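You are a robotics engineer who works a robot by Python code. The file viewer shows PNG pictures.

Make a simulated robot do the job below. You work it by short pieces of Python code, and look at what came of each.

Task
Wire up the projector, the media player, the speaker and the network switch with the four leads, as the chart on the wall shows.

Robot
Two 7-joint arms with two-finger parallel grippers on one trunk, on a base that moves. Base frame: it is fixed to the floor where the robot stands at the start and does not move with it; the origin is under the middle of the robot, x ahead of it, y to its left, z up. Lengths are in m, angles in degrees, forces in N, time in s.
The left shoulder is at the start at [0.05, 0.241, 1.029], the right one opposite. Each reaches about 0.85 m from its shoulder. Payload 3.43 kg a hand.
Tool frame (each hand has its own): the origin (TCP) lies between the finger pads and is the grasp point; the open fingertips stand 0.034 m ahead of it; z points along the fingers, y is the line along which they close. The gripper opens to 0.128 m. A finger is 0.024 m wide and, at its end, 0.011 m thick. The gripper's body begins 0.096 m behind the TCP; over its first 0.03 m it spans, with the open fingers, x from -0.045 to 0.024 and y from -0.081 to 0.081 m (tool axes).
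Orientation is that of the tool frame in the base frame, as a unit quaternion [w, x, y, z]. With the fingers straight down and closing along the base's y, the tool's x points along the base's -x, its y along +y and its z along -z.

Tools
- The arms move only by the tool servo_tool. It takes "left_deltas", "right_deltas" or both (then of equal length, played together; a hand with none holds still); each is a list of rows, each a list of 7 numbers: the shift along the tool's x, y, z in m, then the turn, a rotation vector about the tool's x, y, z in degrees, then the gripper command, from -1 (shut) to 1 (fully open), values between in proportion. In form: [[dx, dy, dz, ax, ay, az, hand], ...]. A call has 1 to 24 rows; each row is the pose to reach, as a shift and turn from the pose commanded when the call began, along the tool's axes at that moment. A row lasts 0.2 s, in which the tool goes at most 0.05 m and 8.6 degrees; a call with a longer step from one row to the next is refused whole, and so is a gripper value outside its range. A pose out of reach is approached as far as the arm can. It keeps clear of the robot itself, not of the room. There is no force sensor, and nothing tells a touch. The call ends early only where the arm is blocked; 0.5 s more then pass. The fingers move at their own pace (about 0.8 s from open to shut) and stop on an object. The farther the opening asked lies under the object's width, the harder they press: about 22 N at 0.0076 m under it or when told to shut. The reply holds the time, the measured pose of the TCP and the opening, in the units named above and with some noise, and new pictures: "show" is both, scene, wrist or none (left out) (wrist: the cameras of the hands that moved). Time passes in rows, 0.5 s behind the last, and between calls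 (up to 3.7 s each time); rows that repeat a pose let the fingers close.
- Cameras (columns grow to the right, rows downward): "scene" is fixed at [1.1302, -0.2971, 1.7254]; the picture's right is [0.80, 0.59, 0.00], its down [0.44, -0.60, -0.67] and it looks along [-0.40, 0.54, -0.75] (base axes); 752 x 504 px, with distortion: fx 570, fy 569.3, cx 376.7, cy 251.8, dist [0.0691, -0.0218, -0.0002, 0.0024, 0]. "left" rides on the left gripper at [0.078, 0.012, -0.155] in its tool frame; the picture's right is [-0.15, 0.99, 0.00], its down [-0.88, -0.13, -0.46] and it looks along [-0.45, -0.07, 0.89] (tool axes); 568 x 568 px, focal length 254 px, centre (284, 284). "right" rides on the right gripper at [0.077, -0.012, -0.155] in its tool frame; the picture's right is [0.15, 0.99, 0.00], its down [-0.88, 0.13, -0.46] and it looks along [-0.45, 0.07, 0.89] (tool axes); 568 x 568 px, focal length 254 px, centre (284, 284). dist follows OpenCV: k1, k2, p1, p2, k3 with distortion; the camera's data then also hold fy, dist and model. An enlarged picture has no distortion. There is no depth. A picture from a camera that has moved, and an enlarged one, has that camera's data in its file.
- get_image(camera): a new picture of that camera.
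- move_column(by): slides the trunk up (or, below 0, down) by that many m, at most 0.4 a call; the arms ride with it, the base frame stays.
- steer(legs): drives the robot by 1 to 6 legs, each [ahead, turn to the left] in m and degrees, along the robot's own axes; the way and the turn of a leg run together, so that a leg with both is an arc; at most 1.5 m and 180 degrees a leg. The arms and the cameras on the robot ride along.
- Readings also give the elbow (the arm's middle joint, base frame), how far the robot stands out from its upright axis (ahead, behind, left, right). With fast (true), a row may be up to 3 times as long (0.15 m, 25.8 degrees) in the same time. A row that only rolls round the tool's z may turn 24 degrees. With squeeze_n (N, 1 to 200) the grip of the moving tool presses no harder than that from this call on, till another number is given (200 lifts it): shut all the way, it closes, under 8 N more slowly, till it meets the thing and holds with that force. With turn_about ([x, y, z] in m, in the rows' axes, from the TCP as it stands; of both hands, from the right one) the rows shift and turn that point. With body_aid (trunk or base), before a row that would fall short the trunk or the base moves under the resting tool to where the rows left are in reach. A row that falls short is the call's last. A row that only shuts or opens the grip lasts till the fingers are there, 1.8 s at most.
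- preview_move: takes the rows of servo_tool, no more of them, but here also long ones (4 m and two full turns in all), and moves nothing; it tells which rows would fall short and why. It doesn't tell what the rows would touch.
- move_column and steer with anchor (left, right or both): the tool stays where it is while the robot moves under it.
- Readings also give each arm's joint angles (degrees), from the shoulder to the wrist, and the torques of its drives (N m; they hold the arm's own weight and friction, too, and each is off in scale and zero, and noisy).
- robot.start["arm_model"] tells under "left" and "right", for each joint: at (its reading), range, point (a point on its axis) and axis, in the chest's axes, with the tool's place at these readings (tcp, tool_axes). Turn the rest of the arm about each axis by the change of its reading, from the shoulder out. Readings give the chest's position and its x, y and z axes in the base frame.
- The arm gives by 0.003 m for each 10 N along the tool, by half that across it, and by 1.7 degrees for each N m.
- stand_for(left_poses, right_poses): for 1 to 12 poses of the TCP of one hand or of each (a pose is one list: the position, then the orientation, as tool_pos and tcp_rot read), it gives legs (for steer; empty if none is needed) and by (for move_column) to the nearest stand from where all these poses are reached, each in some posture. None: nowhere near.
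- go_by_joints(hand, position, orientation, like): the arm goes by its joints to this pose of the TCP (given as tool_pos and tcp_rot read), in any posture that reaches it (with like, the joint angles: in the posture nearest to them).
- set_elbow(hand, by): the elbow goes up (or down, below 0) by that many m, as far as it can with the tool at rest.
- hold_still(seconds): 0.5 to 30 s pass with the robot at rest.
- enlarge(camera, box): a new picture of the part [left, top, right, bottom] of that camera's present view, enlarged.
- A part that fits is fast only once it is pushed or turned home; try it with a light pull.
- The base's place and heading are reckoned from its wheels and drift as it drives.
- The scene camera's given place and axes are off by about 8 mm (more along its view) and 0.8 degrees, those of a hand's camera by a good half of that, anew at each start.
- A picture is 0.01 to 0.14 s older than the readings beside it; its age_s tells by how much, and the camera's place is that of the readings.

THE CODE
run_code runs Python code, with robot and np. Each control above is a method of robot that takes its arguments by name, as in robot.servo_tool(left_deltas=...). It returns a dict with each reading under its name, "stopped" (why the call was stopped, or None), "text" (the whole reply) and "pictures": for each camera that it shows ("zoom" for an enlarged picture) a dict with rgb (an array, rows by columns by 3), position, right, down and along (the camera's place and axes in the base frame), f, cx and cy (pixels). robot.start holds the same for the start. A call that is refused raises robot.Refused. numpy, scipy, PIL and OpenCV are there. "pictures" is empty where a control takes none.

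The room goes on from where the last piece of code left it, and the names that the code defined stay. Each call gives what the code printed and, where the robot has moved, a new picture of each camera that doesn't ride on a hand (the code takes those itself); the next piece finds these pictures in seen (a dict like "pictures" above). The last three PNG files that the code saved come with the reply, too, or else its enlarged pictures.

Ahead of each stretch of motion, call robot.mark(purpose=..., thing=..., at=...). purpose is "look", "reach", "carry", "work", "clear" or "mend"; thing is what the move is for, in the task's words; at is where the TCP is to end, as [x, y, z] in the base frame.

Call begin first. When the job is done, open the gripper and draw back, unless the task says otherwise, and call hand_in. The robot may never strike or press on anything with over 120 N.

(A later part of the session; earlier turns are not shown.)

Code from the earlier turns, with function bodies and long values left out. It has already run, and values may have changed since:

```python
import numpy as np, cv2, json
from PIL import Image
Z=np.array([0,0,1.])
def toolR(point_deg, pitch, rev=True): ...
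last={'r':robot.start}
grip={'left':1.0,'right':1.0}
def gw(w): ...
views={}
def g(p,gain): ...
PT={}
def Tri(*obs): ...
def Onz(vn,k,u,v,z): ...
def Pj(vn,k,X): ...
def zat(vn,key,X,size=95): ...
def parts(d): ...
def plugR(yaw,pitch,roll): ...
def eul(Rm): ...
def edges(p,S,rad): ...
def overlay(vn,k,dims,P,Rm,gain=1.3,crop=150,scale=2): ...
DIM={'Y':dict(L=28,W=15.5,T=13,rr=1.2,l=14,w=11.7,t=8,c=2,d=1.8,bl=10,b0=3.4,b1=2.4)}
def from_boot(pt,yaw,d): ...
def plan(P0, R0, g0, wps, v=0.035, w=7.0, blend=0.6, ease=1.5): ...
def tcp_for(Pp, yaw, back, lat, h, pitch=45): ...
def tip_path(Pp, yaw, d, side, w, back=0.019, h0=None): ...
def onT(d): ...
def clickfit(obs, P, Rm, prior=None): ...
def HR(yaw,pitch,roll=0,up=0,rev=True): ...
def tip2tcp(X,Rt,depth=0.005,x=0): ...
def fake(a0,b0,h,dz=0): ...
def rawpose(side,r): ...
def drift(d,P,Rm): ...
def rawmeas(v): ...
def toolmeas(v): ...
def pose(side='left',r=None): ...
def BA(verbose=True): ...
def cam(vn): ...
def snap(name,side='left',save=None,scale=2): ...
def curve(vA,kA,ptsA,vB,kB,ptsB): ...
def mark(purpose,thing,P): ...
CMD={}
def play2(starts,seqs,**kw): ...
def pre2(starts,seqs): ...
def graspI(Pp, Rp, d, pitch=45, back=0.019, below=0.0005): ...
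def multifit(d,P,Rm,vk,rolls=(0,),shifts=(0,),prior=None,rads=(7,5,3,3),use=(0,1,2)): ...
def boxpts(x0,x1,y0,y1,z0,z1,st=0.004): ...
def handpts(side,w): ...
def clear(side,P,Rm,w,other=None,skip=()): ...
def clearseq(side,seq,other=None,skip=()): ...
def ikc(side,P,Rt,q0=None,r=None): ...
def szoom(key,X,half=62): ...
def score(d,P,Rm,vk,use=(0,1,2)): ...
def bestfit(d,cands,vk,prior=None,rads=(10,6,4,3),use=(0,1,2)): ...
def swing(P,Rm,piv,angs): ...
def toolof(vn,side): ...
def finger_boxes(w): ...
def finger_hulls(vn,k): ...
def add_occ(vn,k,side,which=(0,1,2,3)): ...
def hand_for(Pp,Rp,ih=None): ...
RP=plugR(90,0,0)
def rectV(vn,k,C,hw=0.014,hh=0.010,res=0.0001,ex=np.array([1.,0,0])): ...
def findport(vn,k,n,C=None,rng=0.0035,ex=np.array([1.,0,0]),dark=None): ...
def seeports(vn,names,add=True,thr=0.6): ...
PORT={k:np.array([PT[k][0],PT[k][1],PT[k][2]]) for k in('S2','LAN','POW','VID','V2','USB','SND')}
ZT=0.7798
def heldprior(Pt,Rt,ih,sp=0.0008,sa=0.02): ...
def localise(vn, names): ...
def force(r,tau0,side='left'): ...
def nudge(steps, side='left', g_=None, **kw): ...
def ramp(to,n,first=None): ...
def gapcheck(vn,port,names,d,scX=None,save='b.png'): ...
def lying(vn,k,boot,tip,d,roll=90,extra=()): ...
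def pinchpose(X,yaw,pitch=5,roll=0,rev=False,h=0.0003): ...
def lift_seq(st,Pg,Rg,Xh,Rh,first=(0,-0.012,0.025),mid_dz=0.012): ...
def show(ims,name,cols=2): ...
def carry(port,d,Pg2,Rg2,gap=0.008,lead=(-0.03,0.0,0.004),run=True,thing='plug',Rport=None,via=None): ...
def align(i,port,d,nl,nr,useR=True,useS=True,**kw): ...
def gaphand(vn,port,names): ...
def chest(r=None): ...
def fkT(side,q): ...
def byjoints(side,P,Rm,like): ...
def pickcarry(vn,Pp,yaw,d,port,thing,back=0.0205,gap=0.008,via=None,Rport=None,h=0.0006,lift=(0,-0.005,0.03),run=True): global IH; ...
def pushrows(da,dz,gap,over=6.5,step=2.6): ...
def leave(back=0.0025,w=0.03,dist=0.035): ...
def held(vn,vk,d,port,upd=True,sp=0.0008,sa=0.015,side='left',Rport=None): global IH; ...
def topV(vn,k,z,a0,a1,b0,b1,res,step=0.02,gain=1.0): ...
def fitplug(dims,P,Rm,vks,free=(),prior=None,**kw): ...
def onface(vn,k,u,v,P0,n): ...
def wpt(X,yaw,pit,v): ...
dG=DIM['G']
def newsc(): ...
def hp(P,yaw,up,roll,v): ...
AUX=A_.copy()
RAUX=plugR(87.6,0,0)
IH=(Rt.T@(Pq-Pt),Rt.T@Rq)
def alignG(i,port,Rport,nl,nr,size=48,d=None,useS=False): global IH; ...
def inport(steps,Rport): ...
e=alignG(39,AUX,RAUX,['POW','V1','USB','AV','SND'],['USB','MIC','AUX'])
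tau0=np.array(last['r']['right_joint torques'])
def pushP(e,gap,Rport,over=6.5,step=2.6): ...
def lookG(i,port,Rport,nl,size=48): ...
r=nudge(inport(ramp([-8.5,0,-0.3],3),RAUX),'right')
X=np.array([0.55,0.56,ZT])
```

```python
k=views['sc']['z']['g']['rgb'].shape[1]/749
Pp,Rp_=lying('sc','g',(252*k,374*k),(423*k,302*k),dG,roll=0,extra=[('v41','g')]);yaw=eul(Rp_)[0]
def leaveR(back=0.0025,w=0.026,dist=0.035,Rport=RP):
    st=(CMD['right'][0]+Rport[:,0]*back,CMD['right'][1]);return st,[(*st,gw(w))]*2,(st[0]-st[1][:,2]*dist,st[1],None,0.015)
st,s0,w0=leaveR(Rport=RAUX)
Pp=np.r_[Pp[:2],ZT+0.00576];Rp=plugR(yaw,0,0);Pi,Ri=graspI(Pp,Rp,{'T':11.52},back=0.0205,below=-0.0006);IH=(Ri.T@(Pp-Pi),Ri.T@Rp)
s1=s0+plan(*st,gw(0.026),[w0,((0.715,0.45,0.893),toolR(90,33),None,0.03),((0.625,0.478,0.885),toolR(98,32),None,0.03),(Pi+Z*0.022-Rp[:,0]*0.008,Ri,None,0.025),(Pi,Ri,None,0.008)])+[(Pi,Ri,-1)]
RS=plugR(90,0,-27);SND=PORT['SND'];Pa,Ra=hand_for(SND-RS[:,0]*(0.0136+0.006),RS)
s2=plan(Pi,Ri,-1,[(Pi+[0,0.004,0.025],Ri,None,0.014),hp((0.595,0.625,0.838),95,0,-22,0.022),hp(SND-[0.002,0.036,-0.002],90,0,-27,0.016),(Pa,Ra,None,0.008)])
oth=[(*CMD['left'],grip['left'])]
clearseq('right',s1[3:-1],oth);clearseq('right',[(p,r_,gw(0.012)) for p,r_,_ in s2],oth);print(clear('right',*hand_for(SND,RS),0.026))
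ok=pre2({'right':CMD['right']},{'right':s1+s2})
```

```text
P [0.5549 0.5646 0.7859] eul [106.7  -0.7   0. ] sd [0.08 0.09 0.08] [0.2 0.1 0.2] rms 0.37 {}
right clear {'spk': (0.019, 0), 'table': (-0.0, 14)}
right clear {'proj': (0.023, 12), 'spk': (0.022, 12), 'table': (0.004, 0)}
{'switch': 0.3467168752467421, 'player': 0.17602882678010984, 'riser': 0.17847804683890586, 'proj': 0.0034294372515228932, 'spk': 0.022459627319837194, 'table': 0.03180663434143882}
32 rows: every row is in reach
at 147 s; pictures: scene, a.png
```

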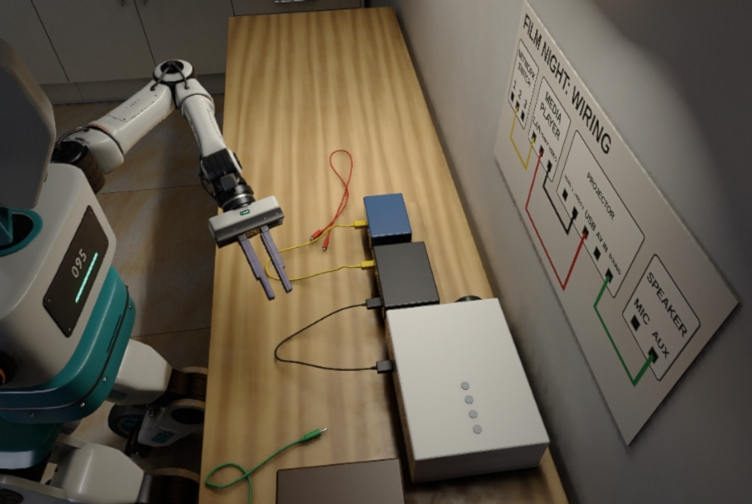

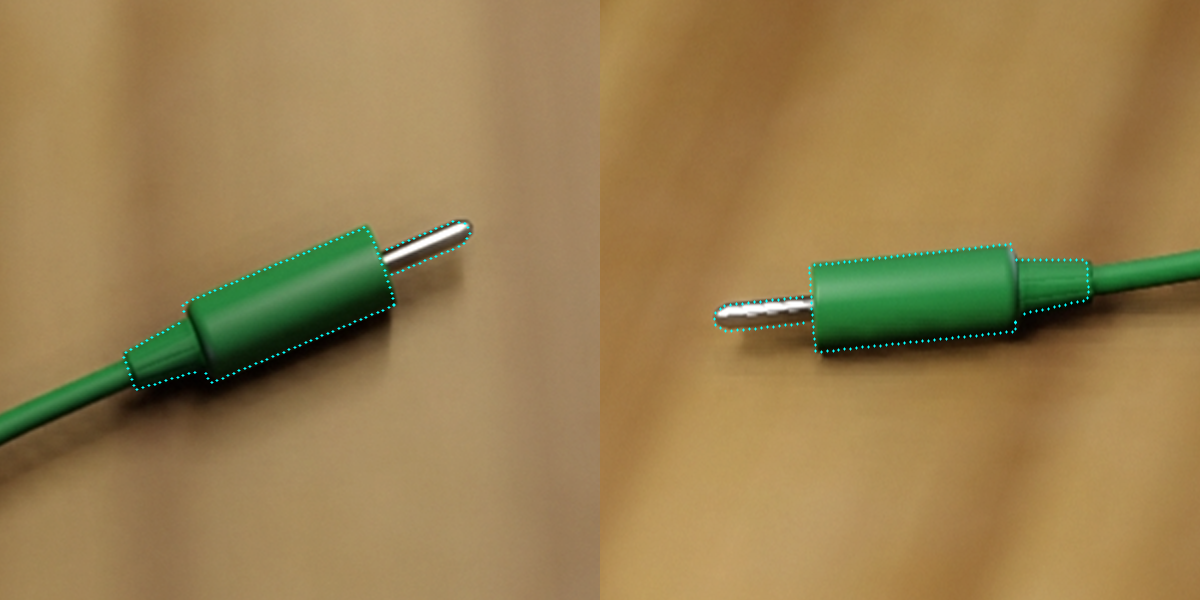

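```python
mark('clear','green lead plug in AUX',s1[4][0]);r=play2({'right':CMD['right']},{'right':s1[:2]})
mark('reach','green lead, second plug',Pi);r=play2({'right':CMD['right']},{'right':s1[2:]});print(Pi)
if not r['stopped'] and abs(r['right_grip_width']-0.0105)<0.002:
    mark('carry','green lead plug to projector SOUND',Pa);r=play2({'right':CMD['right']},{'right':s2});print(Pa)
    e=alignG(42,SND,RP,['POW','V1','USB','AV'],['V1','USB','AV','SND'],size=60);tau0=np.array(last['r']['right_joint torques'])
show([g(views['r42']['full'],1.2),g(views['v42']['full'],1.2)],'b.png')
```

```text
t 147.5 stopped None P [0.7853 0.4726 0.8554] z [ 0.0305  0.7059 -0.7077] y [ 0.9989 -0.0464 -0.0033] w 0.0264 q [68.2, 100.6, -71.8, 129.8, -113.7, 45.6, 36.2] elbow [0.8727 0.0244 1.0491]
t 151.7 stopped None P [0.5652 0.5293 0.8138] z [-0.1972  0.6777 -0.7084] y [0.9601 0.2798 0.0004] w 0.0108 q [61.4, 63.8, -68.9, 132.5, -134.9, 62.4, 49.3] elbow [0.8567 0.1981 0.9608]
[0.5653 0.53   0.8129]
t 154.8 stopped None P [0.6155 0.6481 0.8521] z [ 0.3232  0.7059 -0.6303] y [ 0.8911 -0.0029  0.4538] w 0.0108 q [75.7, 40.0, -77.2, 108.3, -149.8, 89.4, 45.2] elbow [0.784  0.3121 0.9713]
[0.6157 0.6484 0.8522]
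   v42 POW [-0.32  0.03] 0.96;   v42 V1 [-0.81  0.17] 0.99;   v42 USB [-1.14  0.36] 0.98;   v42 AV [-1.51  0.49] 0.98;
    v42 shift [ 0.02 -0.46  0.31  0.16  0.1  -1.33] cost 1.0
   r42 USB [0.26 0.79] 0.99;   r42 AV [-0.06  0.97] 0.98;   r42 SND [-0.4   1.18] 0.97;
    r42 shift [-0.24 -0.64 -0.02 -0.1   0.8  -0.91] cost 1.2
   0.859 [0.6287 0.685  0.8277] [ 89.9  -0.2 -26.9]
   0.858 [0.6287 0.685  0.8277] [ 89.9  -0.2 -26.9]
   0.846 [0.6288 0.6851 0.8276] [ 89.9  -0.2 -26.9]
IH [ 0.007  -0.0002  0.0453] was [ 0.0061 -0.      0.0448]
tip-port (ahead,left,up) mm [-5.48 -0.57 -0.16] body gap 19.12 eul [ 89.9  -0.2 -26.9]
at 155 s; pictures: scene, a.png, b.png
```

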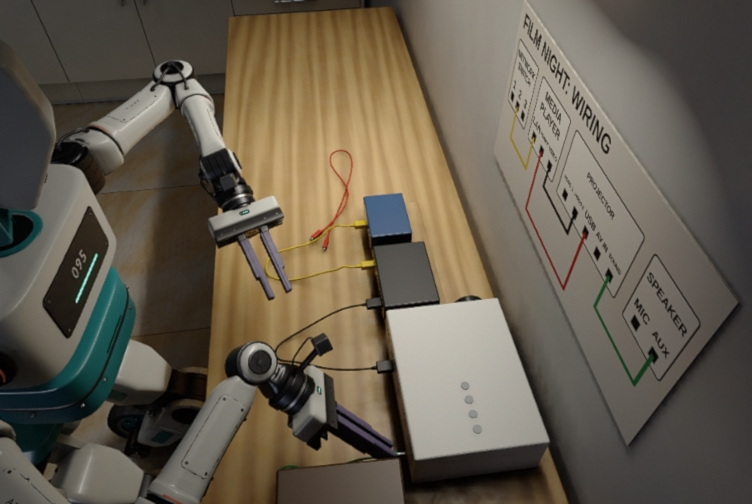

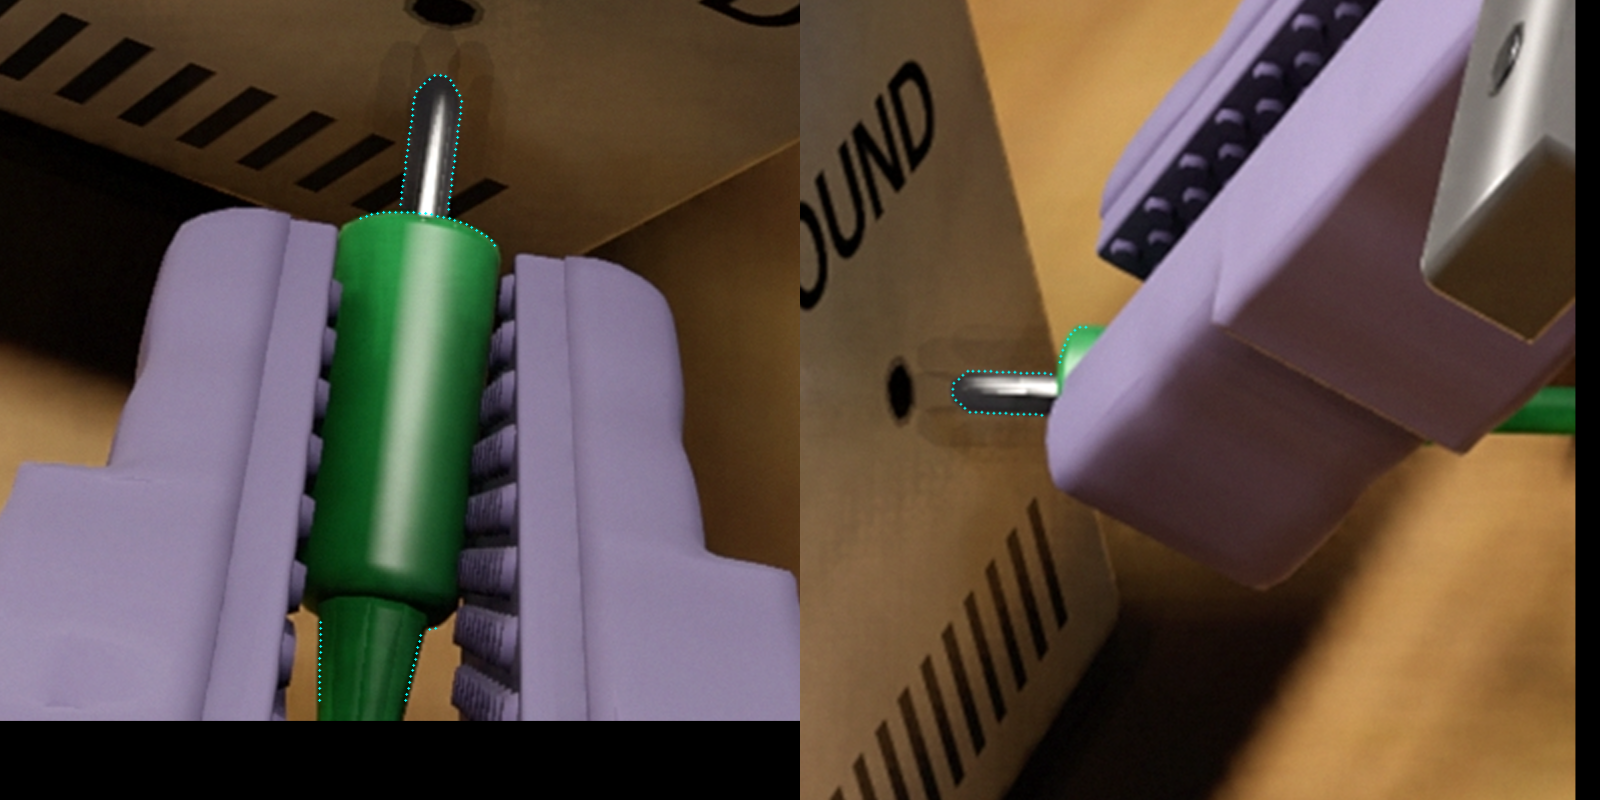

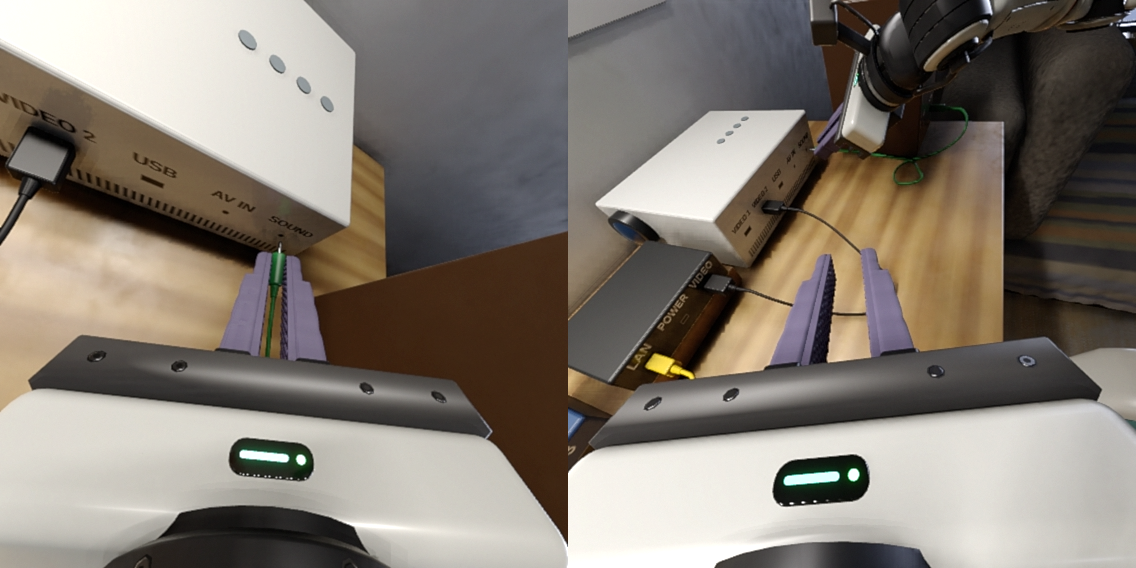

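```python
mark('work','green lead plug into projector SOUND',CMD['right'][0]+[0,0.019,0])
r=nudge(pushP(e,19.1,RP,over=6.5),'right');print(force(r,tau0,'right'))
def gapR(i,port,nr):
    rn='r%d'%i;snap(rn,'right');localise(rn,nr);Pt,Rt=toolof(rn,'right');print('gap by hand',np.round((port-Pt-Rt@IH[0])*1000,2));zat(rn,'p',port-[0,0.008,0]);return views[rn]['z']['p']
im=gapR(43,SND,['V1','USB','AV']);szoom('h',SND-[0,0.008,0],half=40)
show([g(im,1.3),g(views['sc']['z']['h'],1.8)],'a.png')
```

```text
t 157.4 stopped None P [0.6149 0.6686 0.8535] z [ 0.3297  0.693  -0.6412] y [ 0.8911 -0.004   0.4538] w 0.0108 q [76.7, 37.0, -77.9, 102.2, -149.0, 87.6, 43.6] elbow [0.7722 0.3252 0.9737]
[-0.8 18.   0.3]
   r43 USB [-0.01  1.12] 0.99;   r43 AV [-0.34  1.18] 0.97;
    r43 shift [ 0.05 -0.51 -0.1  -0.1   0.03 -0.02] cost 0.4
gap by hand [ 0.12 -0.68 -0.05]
at 157 s; pictures: scene, a.png
```

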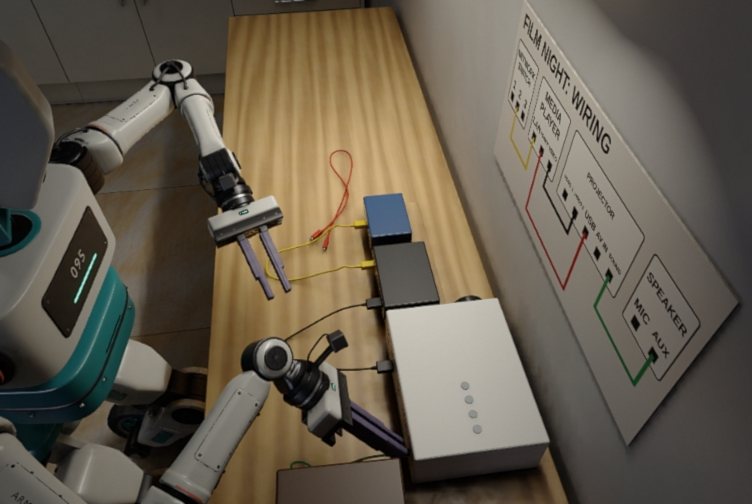

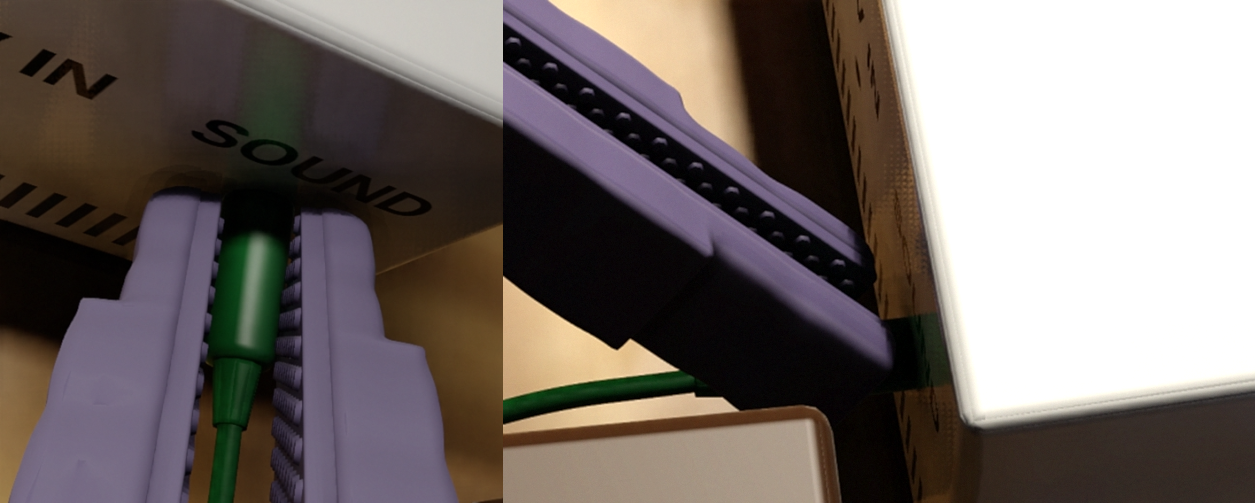

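```python
mark('work','light pull on the green plug in SOUND',CMD['right'][0]-[0,0.009,0])
r=nudge(ramp([0,-8.5,-0.3],3),'right');print(force(r,tau0,'right'))
im=gapR(44,SND,['V1','USB','AV']);szoom('h',SND-[0,0.008,0],half=40)
show([g(im,1.3),g(views['sc']['z']['h'],1.8)],'a.png')
szoom('r',[0.08,0.6,ZT],half=50);newsc()
Image.fromarray(topV('sc','full',ZT+0.003,-0.26,0.3,0.42,0.76,0.0004,gain=1.2)).save('b.png')
show([g(views['sc']['z']['r'],1.3)],'c.png',cols=1)
```

```text
t 158.1 stopped None P [0.6159 0.6685 0.8529] z [ 0.3232  0.7042 -0.6322] y [ 0.8917 -0.0027  0.4527] w 0.0108 q [76.3, 37.9, -77.8, 103.4, -149.8, 86.9, 44.0] elbow [0.7747 0.3217 0.9756]
[-0.1 -1.9  1.9]
   r44 USB [0.12 2.7 ] 0.98;   r44 AV [-0.67  2.92] 0.97;
    r44 shift [-0.02 -1.31 -0.27 -0.2   0.21 -0.32] cost 2.1
gap by hand [ 0.04 -0.77  0.01]
at 158 s; pictures: scene, a.png, b.png, c.png
```

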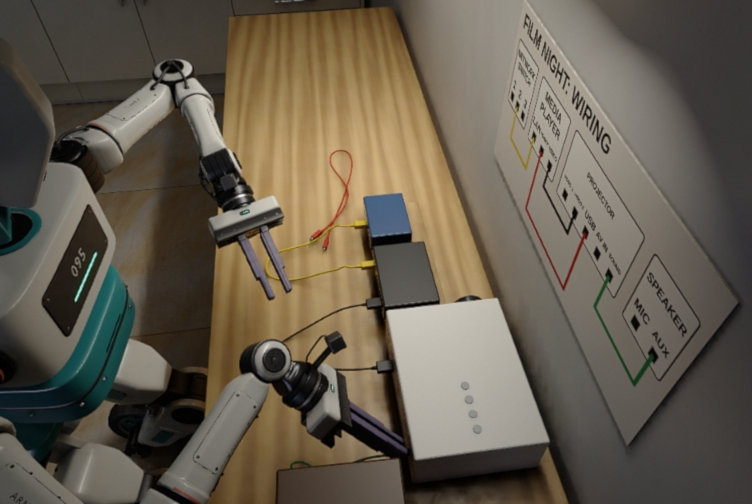

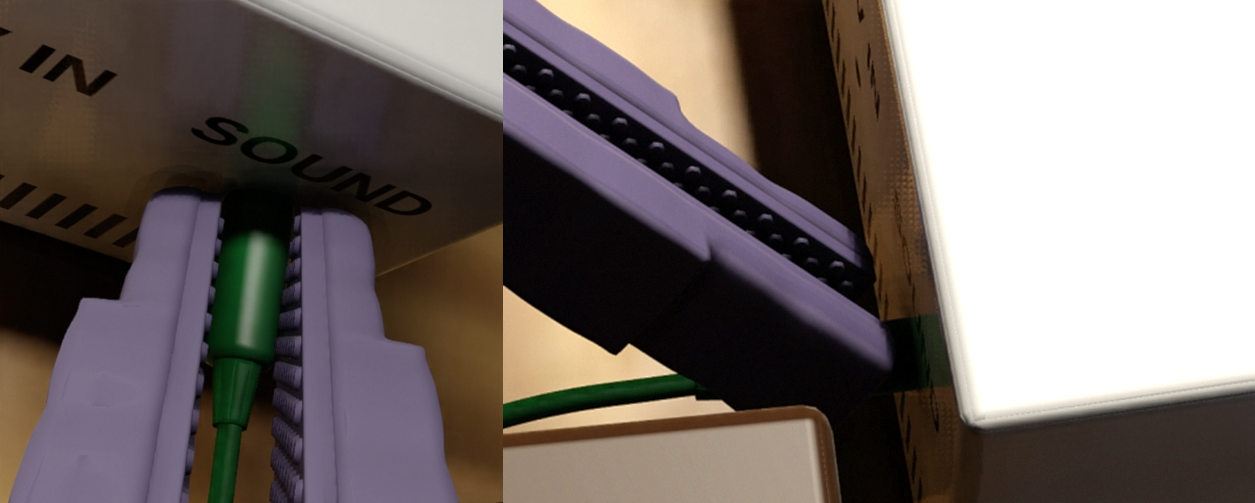

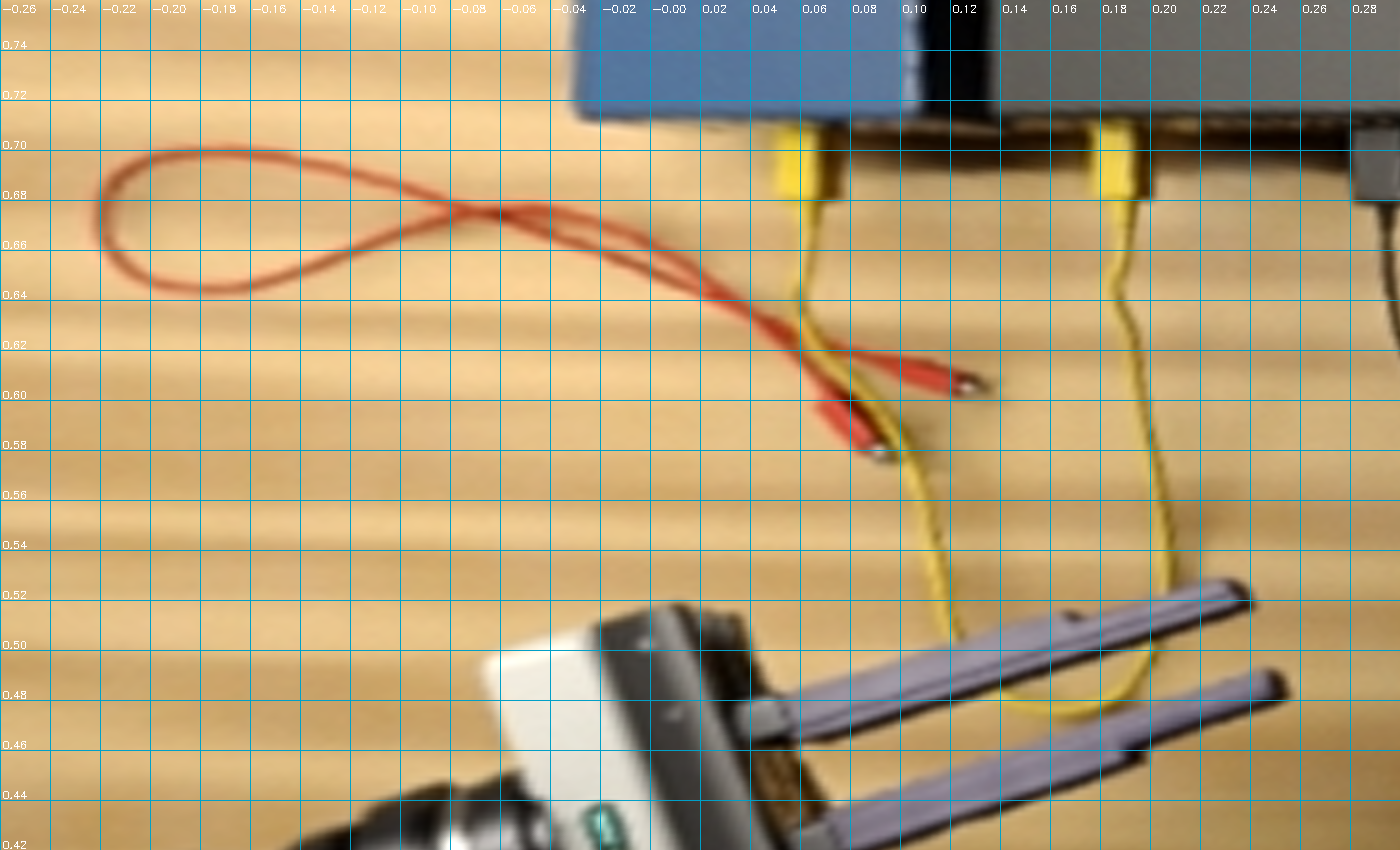

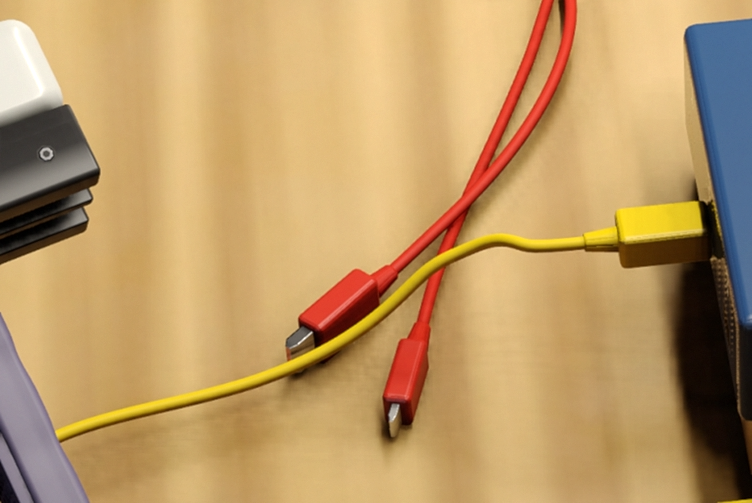

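```python
dA,dC=DIM['A'],DIM['C']
PC,RC=lying('sc','r',(422,324),(393,436),dC,roll=90);imC=overlay('sc','r',dC,PC,RC)
PA,RA=lying('sc','r',(393,268),(290,352),dA,roll=90);imA=overlay('sc','r',dA,PA,RA)
bootA=PA-RA[:,0]*0.0373;print('bootA',bootA)
cabA=np.array([Onz('sc','r',*uv,ZT+0.0075) for uv in[(396,266),(415,249),(435,231),(455,211),(480,187),(505,158),(540,105)]]);cabC=np.array([Onz('sc','r',*uv,ZT+h_) for uv,h_ in[((423,322),0.006),((431,290),0.005),((447,243),0.004),((470,188),0.002),((495,135),0.002)]])
print(np.round((cabA-bootA)@plugR(eul(RA)[0],0,0)*1000,1));print(np.round((cabC-bootA)@plugR(eul(RA)[0],0,0)*1000,1))
show([imA,imC,topV('sc','r',ZT+0.006,0.0,0.15,0.54,0.69,0.00025,step=0.01,gain=1.2)],'a.png',cols=3)
yawA=eul(RA)[0];XA=bootA-plugR(yawA,0,0)[:,0]*0.0155
Pg,Rg=pinchpose(XA[:2],yawA,pitch=3,rev=True,h=0.002);q=ikc('left',Pg,Rg);print(clear('left',Pg,Rg,0.012))
for X,yaw,roll in[((0.1,0.56,0.88),-20,0),((0.2,0.53,0.93),40,-25),((0.31,0.54,0.93),90,-62)]:
    Rm=HR(yaw,0,roll);P=tip2tcp(X,Rm);q=ikc('left',P,Rm,q)
for droop in(20,45):
    Rp=plugR(90,-droop,90);Pp=np.array([0.31,0.553,0.93])+Rp[:,0]*0.04;Pi,Ri=graspI(Pp,Rp,dA,back=0.02,below=0.002);ikc('right',Pi,Ri);print(clear('right',Pi,Ri,0.03,('left',P,Rm,0.004)))
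for n,d in(('USB',dA),('POW',dC)):
    Pi,Ri=graspI(PORT[n],RP,d,back=0.02,below=0.002);ikc('right',Pi,Ri)
```

```text
P [0.13   0.6051 0.786 ] eul [-17.1  -0.3  89.5] sd [0.53 0.1  0.5 ] [1.1 0.8 0.3] rms 0.25 {}
P [0.0987 0.5811 0.7881] eul [-46.3  -0.1  88.3] sd [0.52 0.12 0.51] [0.9 1.  0.5] rms 0.36 {}
bootA [0.073  0.608  0.7881]
[[ -3.5  -1.2  -0.8]
 [-12.7  -1.5  -0.8]
 [-22.5  -1.8  -0.8]
 [-33.   -2.7  -0.8]
 [-45.9  -3.6  -0.8]
 [-60.7  -6.   -0.8]
 [-86.2 -13.1  -0.8]]
[[  8.3  20.3  -2.3]
 [ -4.2  12.5  -3.3]
 [-23.3   2.2  -4.3]
 [-47.7  -9.8  -6.3]
 [-70.9 -19.4  -6.3]]
left [ 98  54 -98  86 -82  90 -98] err 0.0 elbow [-0.12  0.38  1.06] wrist [0.05 0.63 1.05]
{'switch': 0.056261429627867336, 'player': 0.09938584596493713, 'riser': 0.05679020167624843, 'proj': 0.2548520971468084, 'spk': 0.5508591165731741, 'table': 0.0013000000000000789}
left [ 113   55 -100  101  -75   97  -57] err 0.0 elbow [-0.12  0.36  1.1 ] wrist [0.1  0.56 1.14]
left [ 115   43 -102   84  -48   98    0] err 0.0 elbow [-0.08  0.4   1.13] wrist [0.13 0.62 1.17]
left [ 97  63 -94 110 -39  46  33] err 0.0 elbow [-0.15  0.35  1.05] wrist [0.08 0.54 1.05]
right [  44   29  -49  125 -144   49  127] err 0.0 elbow [0.74 0.28 0.84] wrist [0.5  0.4  0.99]
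{'switch': 0.19856362325431176, 'player': 0.13160562733845713, 'riser': 0.14819646552562493, 'proj': 0.13716905963379114, 'spk': 0.1411565279520991, 'table': 0.0892779025387378, 'hand': 0.008116001538362443}
right [  68   34  -62  118 -117   53  143] err 0.0 elbow [0.76 0.33 0.94] wrist [0.5  0.44 1.04]
{'switch': 0.19554926760494032, 'player': 0.1275560545520523, 'riser': 0.15253532517162594, 'proj': 0.13015198442857429, 'spk': 0.1411565279520991, 'table': 0.10497308806541883, 'hand': 0.006127755416966222}
right [  86   36  -87  103 -133   70   66] err 0.0 elbow [0.77 0.33 1.01] wrist [0.52 0.5  1.02]
right [  93   -6  -96   77 -130   76   83] err 0.0 elbow [0.56 0.41 1.05] wrist [0.28 0.5  1.02]
at 158 s; pictures: a.png
```

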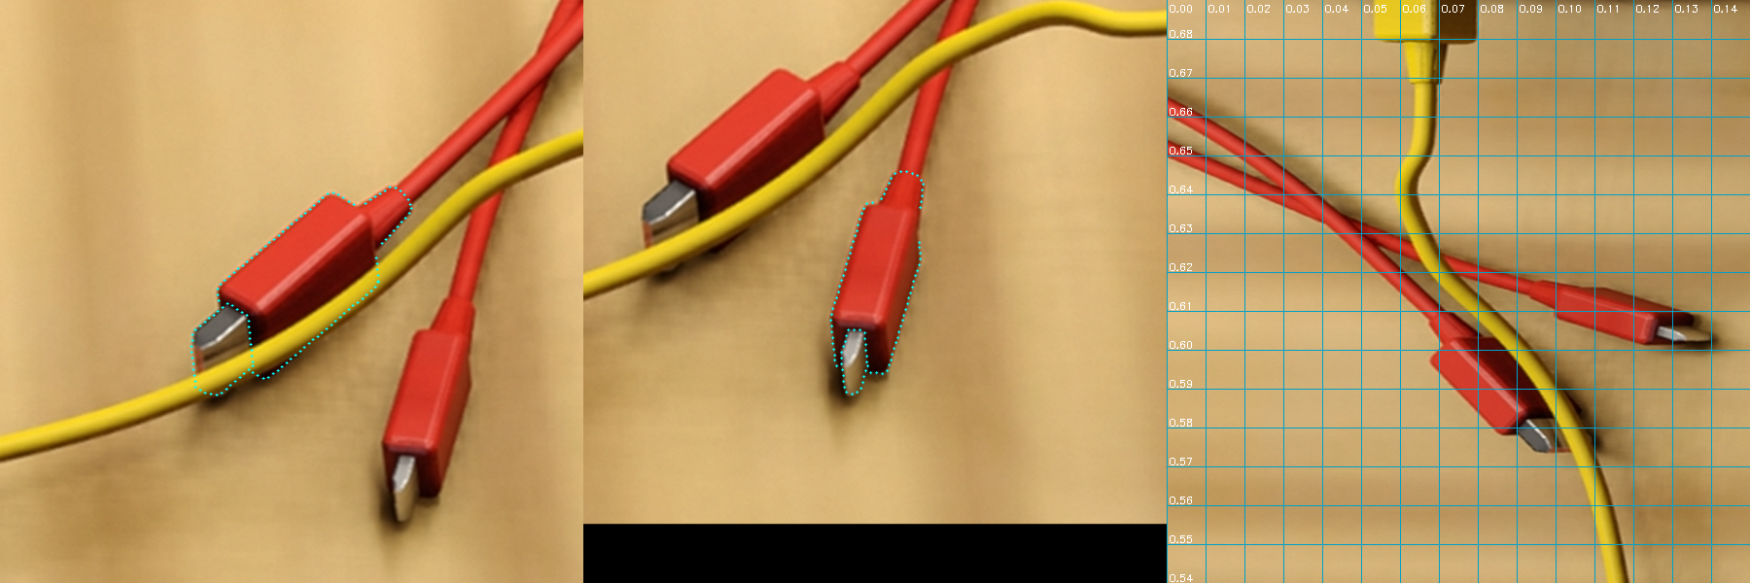

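```python
FA=plugR(yawA,0,0);Xd=bootA+FA@np.array([0.021,-0.0005,0])
Pd,Rg=pinchpose(Xd[:2],yawA,pitch=2,rev=True,h=0.0008);PhL=Pd+[0,0,0.028]
stL=CMD['left'];gL=gw(0.015)
sL=plan(*stL,gL,[((0.19,0.55,0.915),toolR(-12,30),None,0.03),(PhL+[0.004,-0.003,0.04],toolR(-42,6),None,0.025),(PhL,Rg,None,0.012)],w=6.5)
stR,s0,w0=leaveR()
RwR=plugR(90,-35,90)@toolR(0,45);PwR=np.array([0.405,0.505,0.925])
sR=s0+plan(*stR,gw(0.026),[w0,((0.52,0.565,0.90),HR(90,45,20,-12),None,0.025),(PwR,RwR,gw(0.03),0.025)],w=6.5)
sL=[(*stL,grip['left'])]*2+sL
clearseq('left',sL,sR);clearseq('right',sR[3:],sL[3:])
if pre2({'left':stL,'right':CMD['right']},{'left':sL,'right':sR}):
    mark('clear','green lead plug in SOUND',w0[0]);r=play2({'right':CMD['right']},{'right':sR[:2]})
    mark('reach','red lead',PhL);r=play2({'left':stL,'right':CMD['right']},{'left':sL[2:],'right':sR[2:]})
    snap('v45');zat('v45','p',PA-RA[:,0]*0.02,size=110);snap('r45','right')
    show([g(views['v45']['full'],1.1),g(views['v45']['z']['p'],1.2),g(views['r45']['full'],1.2)],'a.png',cols=3)
```

```text
left clear {'table': (0.028, 19)}
right clear {'proj': (0.017, 0), 'spk': (0.029, 0), 'table': (0.044, 0)}
25 rows: every row is in reach
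t 159.0 stopped None P [0.615  0.669  0.8533] z [ 0.3215  0.7065 -0.6304] y [ 0.8919 -0.0024  0.4522] w 0.0258 q [76.3, 37.9, -77.8, 103.2, -149.8, 86.7, 43.9] elbow [0.7747 0.3217 0.9756]
t 164.1 stopped None P [0.086  0.5932 0.8441] z [ 0.0278 -0.0262 -0.9993] y [-0.7212 -0.6927 -0.0018] w 0.0154 q [102.7, 54.5, -98.0, 93.3, -80.3, 92.0, -90.4] elbow [-0.1236  0.3747  1.0672]
t 164.1 stopped None P [0.4057 0.5063 0.9253] z [-0.7018  0.584  -0.4079] y [-0.0016 -0.5739 -0.8189] w 0.0296 q [41.5, 41.1, -36.5, 134.3, -121.0, 59.8, 129.0] elbow [0.7852 0.2373 0.8539]
at 164 s; pictures: scene, a.png
```

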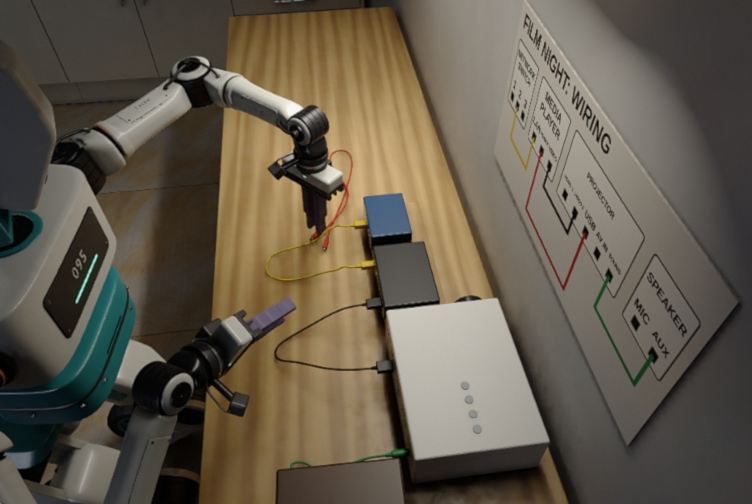

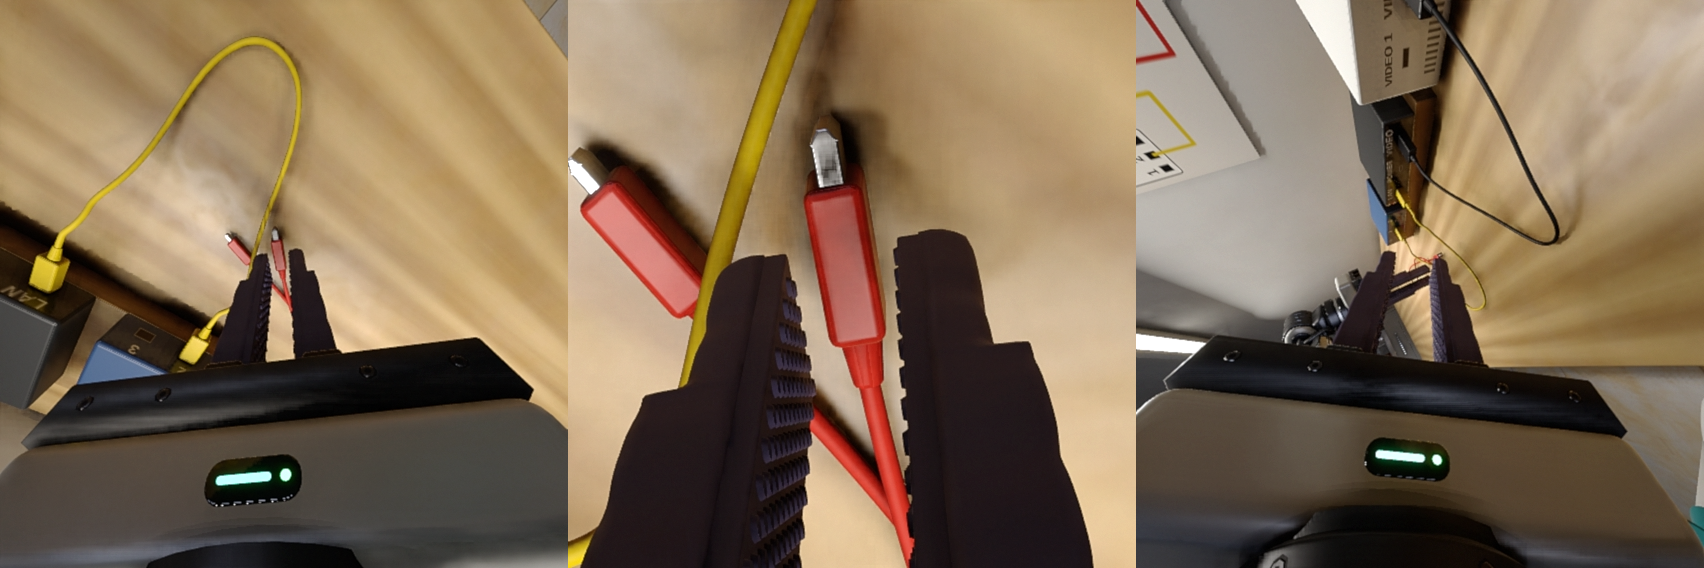

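```python
localise('v45',['S3']);szoom('r',[0.08,0.6,ZT],half=50);add_occ('sc','r','left')
_,PA,RA=fitplug(dA,PA,RA,[('v45','p')],prior=onT(0),rads=(8,5,3));print(PA,eul(RA));yawA=eul(RA)[0];FA=plugR(yawA,0,0);bootA=PA-RA[:,0]*0.0373
Pt,Rt=toolof('v45','left');print('tips rel boot',FA.T@(Pt+Rt[:,2]*0.034-bootA)*1000, 'cmd',FA.T@(CMD['left'][0]+Rt[:,2]*0.034-bootA)*1000)
show([overlay('v45','p',dA,PA,RA,crop=250,scale=1),g(views['sc']['z']['r'],1.3)],'a.png')
# yellow cable: rays of the hand camera against the scene's
def closest(vn,k,uv,vn2,k2,poly):
    best=[]
    for zz in np.arange(0.785,0.835,0.0005):
        X=Onz(vn,k,*uv,zz);p=Pj(vn2,k2,X);best.append((np.linalg.norm(poly-p,axis=1).min(),X))
    return min(best,key=lambda x:x[0])
im=views['sc']['z']['r']['rgb'].astype(int);m=(im[...,0]>120)&(im[...,1]>100)&(im[...,2]<0.3*im[...,1]);m=cv2.erode(m.astype(np.uint8),np.ones((6,6)));yy,xx=np.nonzero(m);poly=np.c_[xx,yy]+0.0
for uv in[(797-568,10),(765-568,110),(740-568,190),(715-568,270),(693-568,360)]:
    e_,X=closest('v45','p',uv,'sc','r',poly);print(round(e_,1),X,np.round(FA.T@(X-bootA)*1000,1))
```

```text
v45 S3 [-0.31  0.99] 0.93;
    v45 shift [ 0.21 -0.47 -0.43 -0.36  0.15 -0.34] cost 0.7
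P [0.0994 0.5813 0.7881] eul [-45.9  -1.2  89.5] sd [0.09 0.13 0.44] [0.4 0.4 0.1] rms 0.33 {}
[0.0994 0.5813 0.7881] [-45.8986  -1.2081  89.4735]
tips rel boot [20.6176 -1.0004 20.9803] cmd [20.8884 -0.9456 20.1185]
21.4 [0.1195 0.5611 0.7965] [65.8  0.4  7.6]
9.4 [0.1152 0.5765 0.7965] [51.7  8.1  7.6]
23.8 [0.1118 0.5885 0.8005] [40.8 13.9 11.6]
33.2 [0.1085 0.5999 0.8065] [30.3 19.5 17.6]
0.2 [0.1041 0.6121 0.813 ] [18.4 24.8 24.1]
at 164 s; pictures: a.png
```

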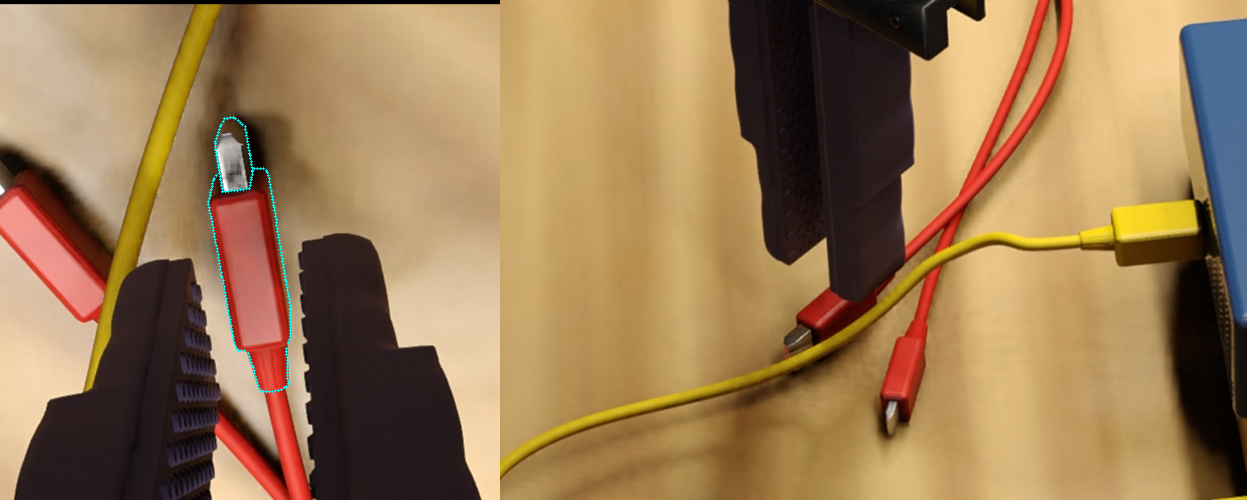

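```python
def tipat(x,y,h=0.0006): return pinchpose((bootA+FA@np.array([x,y,0])/1000)[:2],yawA,pitch=2,rev=True,h=h)
st=toolof('v45','left');Pd,Rg=tipat(19.5,-1.5);Pg,_=tipat(-15.5,-3.5)
s1=plan(*st,gL,[(Pd,Rg,None,0.009),(Pg,Rg,None,0.009)],blend=0.35,ease=1)
print(np.round([FA.T@(p+r_[:,2]*0.034-bootA)*1000 for p,r_,_ in s1],1))
mark('reach','red lead',Pg);r=play2({'left':st},{'left':s1})
snap('v46');zat('v46','p',bootA,size=110);szoom('r',[0.08,0.6,ZT],half=50)
show([g(views['v46']['z']['p'],1.3),g(views['sc']['z']['r'],1.3)],'a.png')
```

```text
[[ 20.5  -1.1  17. ]
 [ 20.2  -1.2   9. ]
 [ 19.9  -1.3   0.9]
 [ 18.9  -1.5  -6.3]
 [ 12.6  -1.9  -8.1]
 [  4.6  -2.4  -8.1]
 [ -3.4  -2.8  -8.1]
 [-11.4  -3.3  -8.1]
 [-15.4  -3.5  -8.1]]
t 166.3 stopped None P [0.0603 0.6166 0.8152] z [ 0.0197 -0.0282 -0.9994] y [-0.7213 -0.6926  0.0053] w 0.0154 q [99.2, 54.3, -99.5, 86.8, -82.7, 88.9, -96.9] elbow [-0.1249  0.3755  1.0577]
at 166 s; pictures: scene, a.png
```

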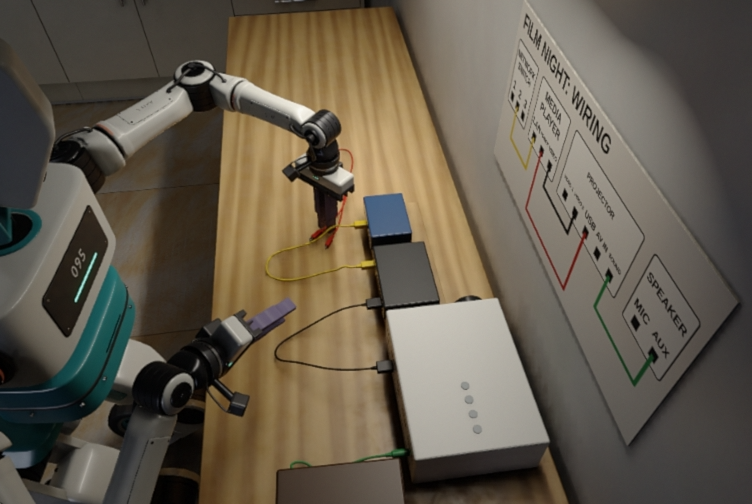

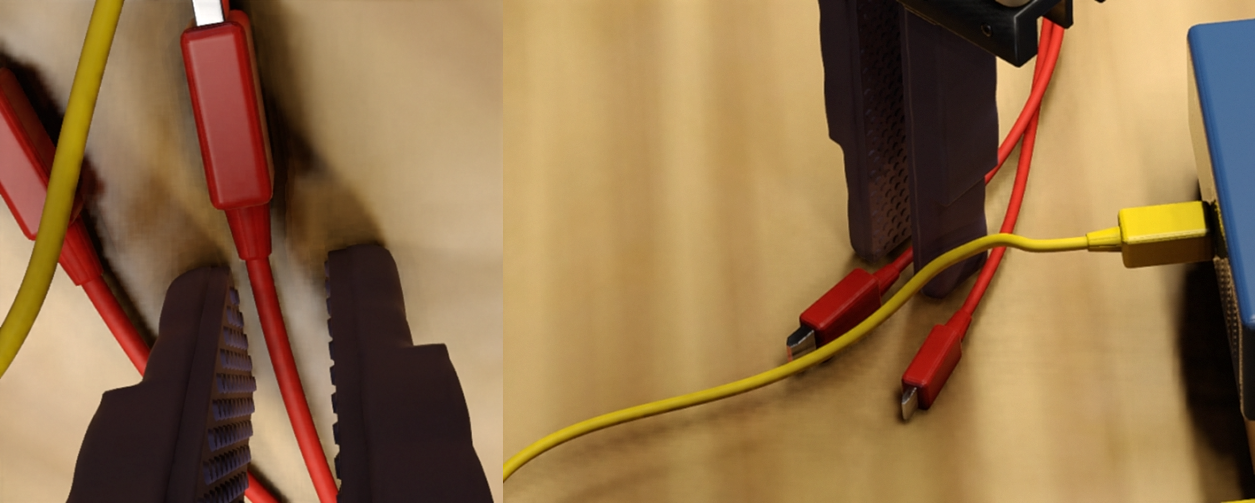

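```python
st=CMD['left'];Pg2_=st[0]+FA@np.array([0,0.001,0])
def tw(X,yaw,roll,up,v): Rm=HR(yaw,0,roll,up);return (tip2tcp(X,Rm,depth=0.008),Rm,None,v)
s1=[(Pg2_,st[1],-1)]
wps=[(Pg2_+[-0.006,-0.002,0.045],st[1],None,0.018),tw((0.11,0.555,0.905),-5,0,5,0.03),tw((0.21,0.52,0.93),45,-30,10,0.03),tw((0.30,0.535,0.925),90,-66,12,0.025)]
s2=plan(Pg2_,st[1],-1,wps,w=7.5)
clearseq('left',[(p,r_,gw(0.004)) for p,r_,_ in s2],[(*CMD['right'],grip['right'])])
if pre2({'left':st},{'left':s1+s2}):
    r=play2({'left':st},{'left':s1})
    if 0.002<r['left_grip_width']<0.006:
        mark('carry','red lead',s2[-1][0]);r=play2({'left':CMD['left']},{'left':s2})
Pt,Rt=pose('left');Xf=Pt+Rt@np.array([0.012,0,0.026]);X=Xf+[0,0.018,-0.012]
snap('v47');snap('r47','right');zat('v47','p',X,size=120);zat('r47','p',X,size=120);szoom('p',X)
show([g(views['v47']['z']['p'],1.3),g(views['r47']['z']['p'],1.3),g(views['sc']['z']['p'],1.3)],'a.png',cols=3)
```

```text
left clear {'table': (0.006, 0)}
25 rows: every row is in reach
t 166.8 stopped None P [0.0606 0.6185 0.8158] z [ 0.0197 -0.0282 -0.9994] y [-0.7213 -0.6926  0.0053] w 0.0031 q [99.2, 54.1, -99.5, 86.5, -82.6, 88.9, -97.0] elbow [-0.1202  0.3785  1.0609]
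t 172.1 stopped None P [0.2762 0.5352 0.934 ] z [ 0.9128  0.085  -0.3994] y [ 0.4084 -0.1873  0.8934] w 0.0031 q [92.8, 68.9, -93.3, 115.4, -38.6, 37.4, 19.3] elbow [-0.1722  0.3159  1.0328]
at 172 s; pictures: scene, a.png
```

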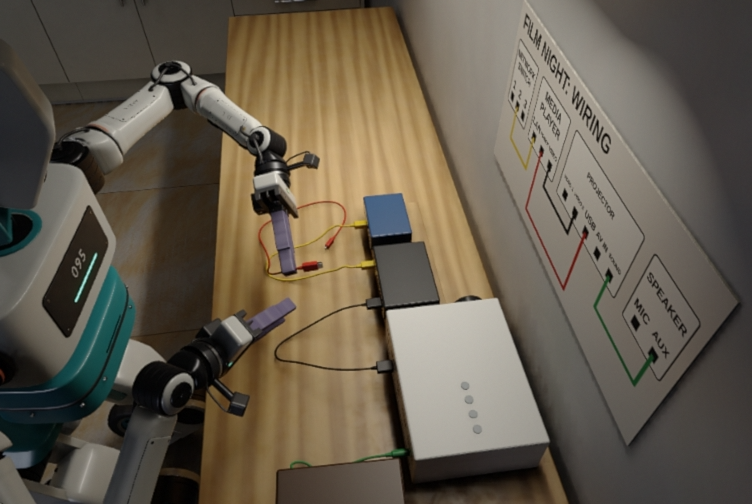

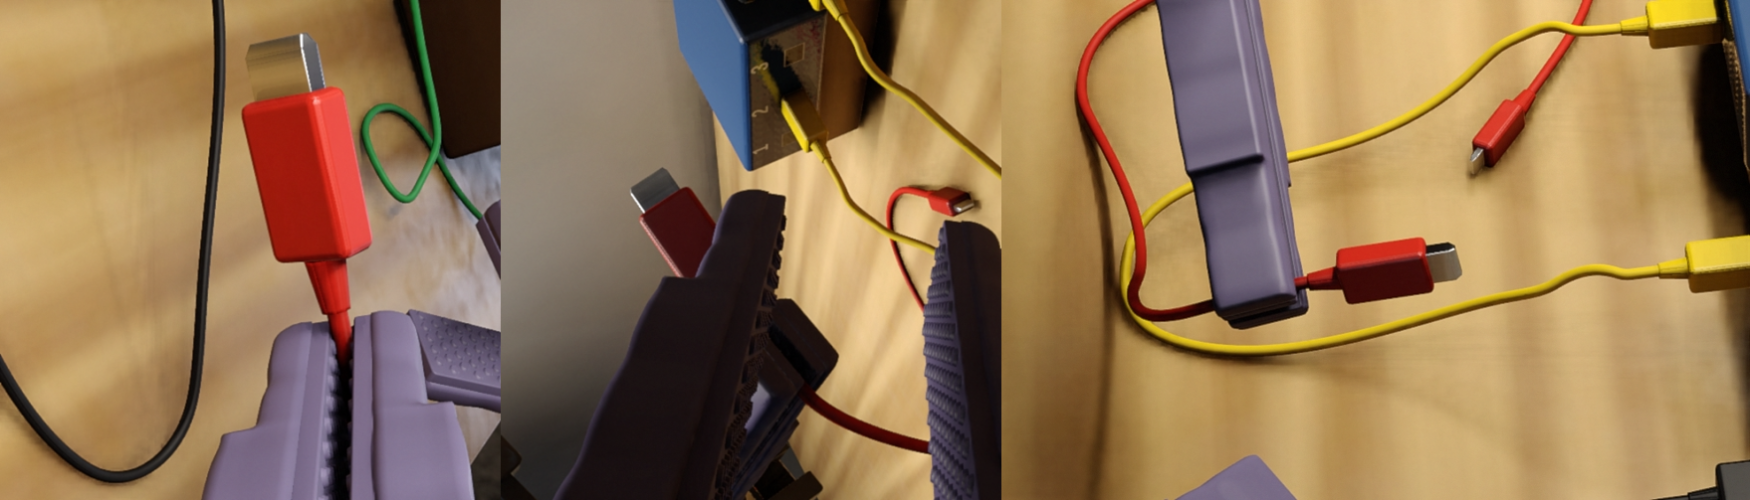

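```python
kv=568/500;ks=752/749
Xb,e1=Tri(('v47','p',339*kv,316*kv),('sc','p',(1309-1001)*ks,281*ks));Xt,e2=Tri(('v47','p',282*kv,40*kv),('sc','p',(1460-1001)*ks,261*ks),('r47','p',(648-500)*kv,175*kv));print(Xb,e1,Xt,e2,np.linalg.norm(Xt-Xb))
u=(Xt-Xb)/np.linalg.norm(Xt-Xb);yw,up=np.degrees(np.arctan2(u[1],u[0])),np.degrees(np.arcsin(u[2]));print(yw,up)
add_occ('sc','p','left');add_occ('r47','p','left');vk=[('v47','p'),('r47','p'),('sc','p')]
Pp,Rp=bestfit(dA,[(Xb+u*0.0373,plugR(yw,up,ro)) for ro in(50,70,90,110,130)],vk,rads=(10,6,4,3))
show([overlay(*x,dA,Pp,Rp,crop=180,scale=2) for x in vk],'a.png',cols=3)
```

```text
[0.3008 0.5523 0.9262] [0.0005, 0.0005] [0.3051 0.5993 0.9317] [0.0006, 0.0005, 0.0007] 0.04751181555653226
84.83093970282502 6.66513337211331
   0.751 [0.3038 0.59   0.9307] [85.9  7.5 82.7]
   0.751 [0.3038 0.59   0.9307] [85.9  7.5 82.9]
   0.75 [0.3038 0.59   0.9307] [85.9  7.5 82.7]
at 172 s; pictures: a.png
```

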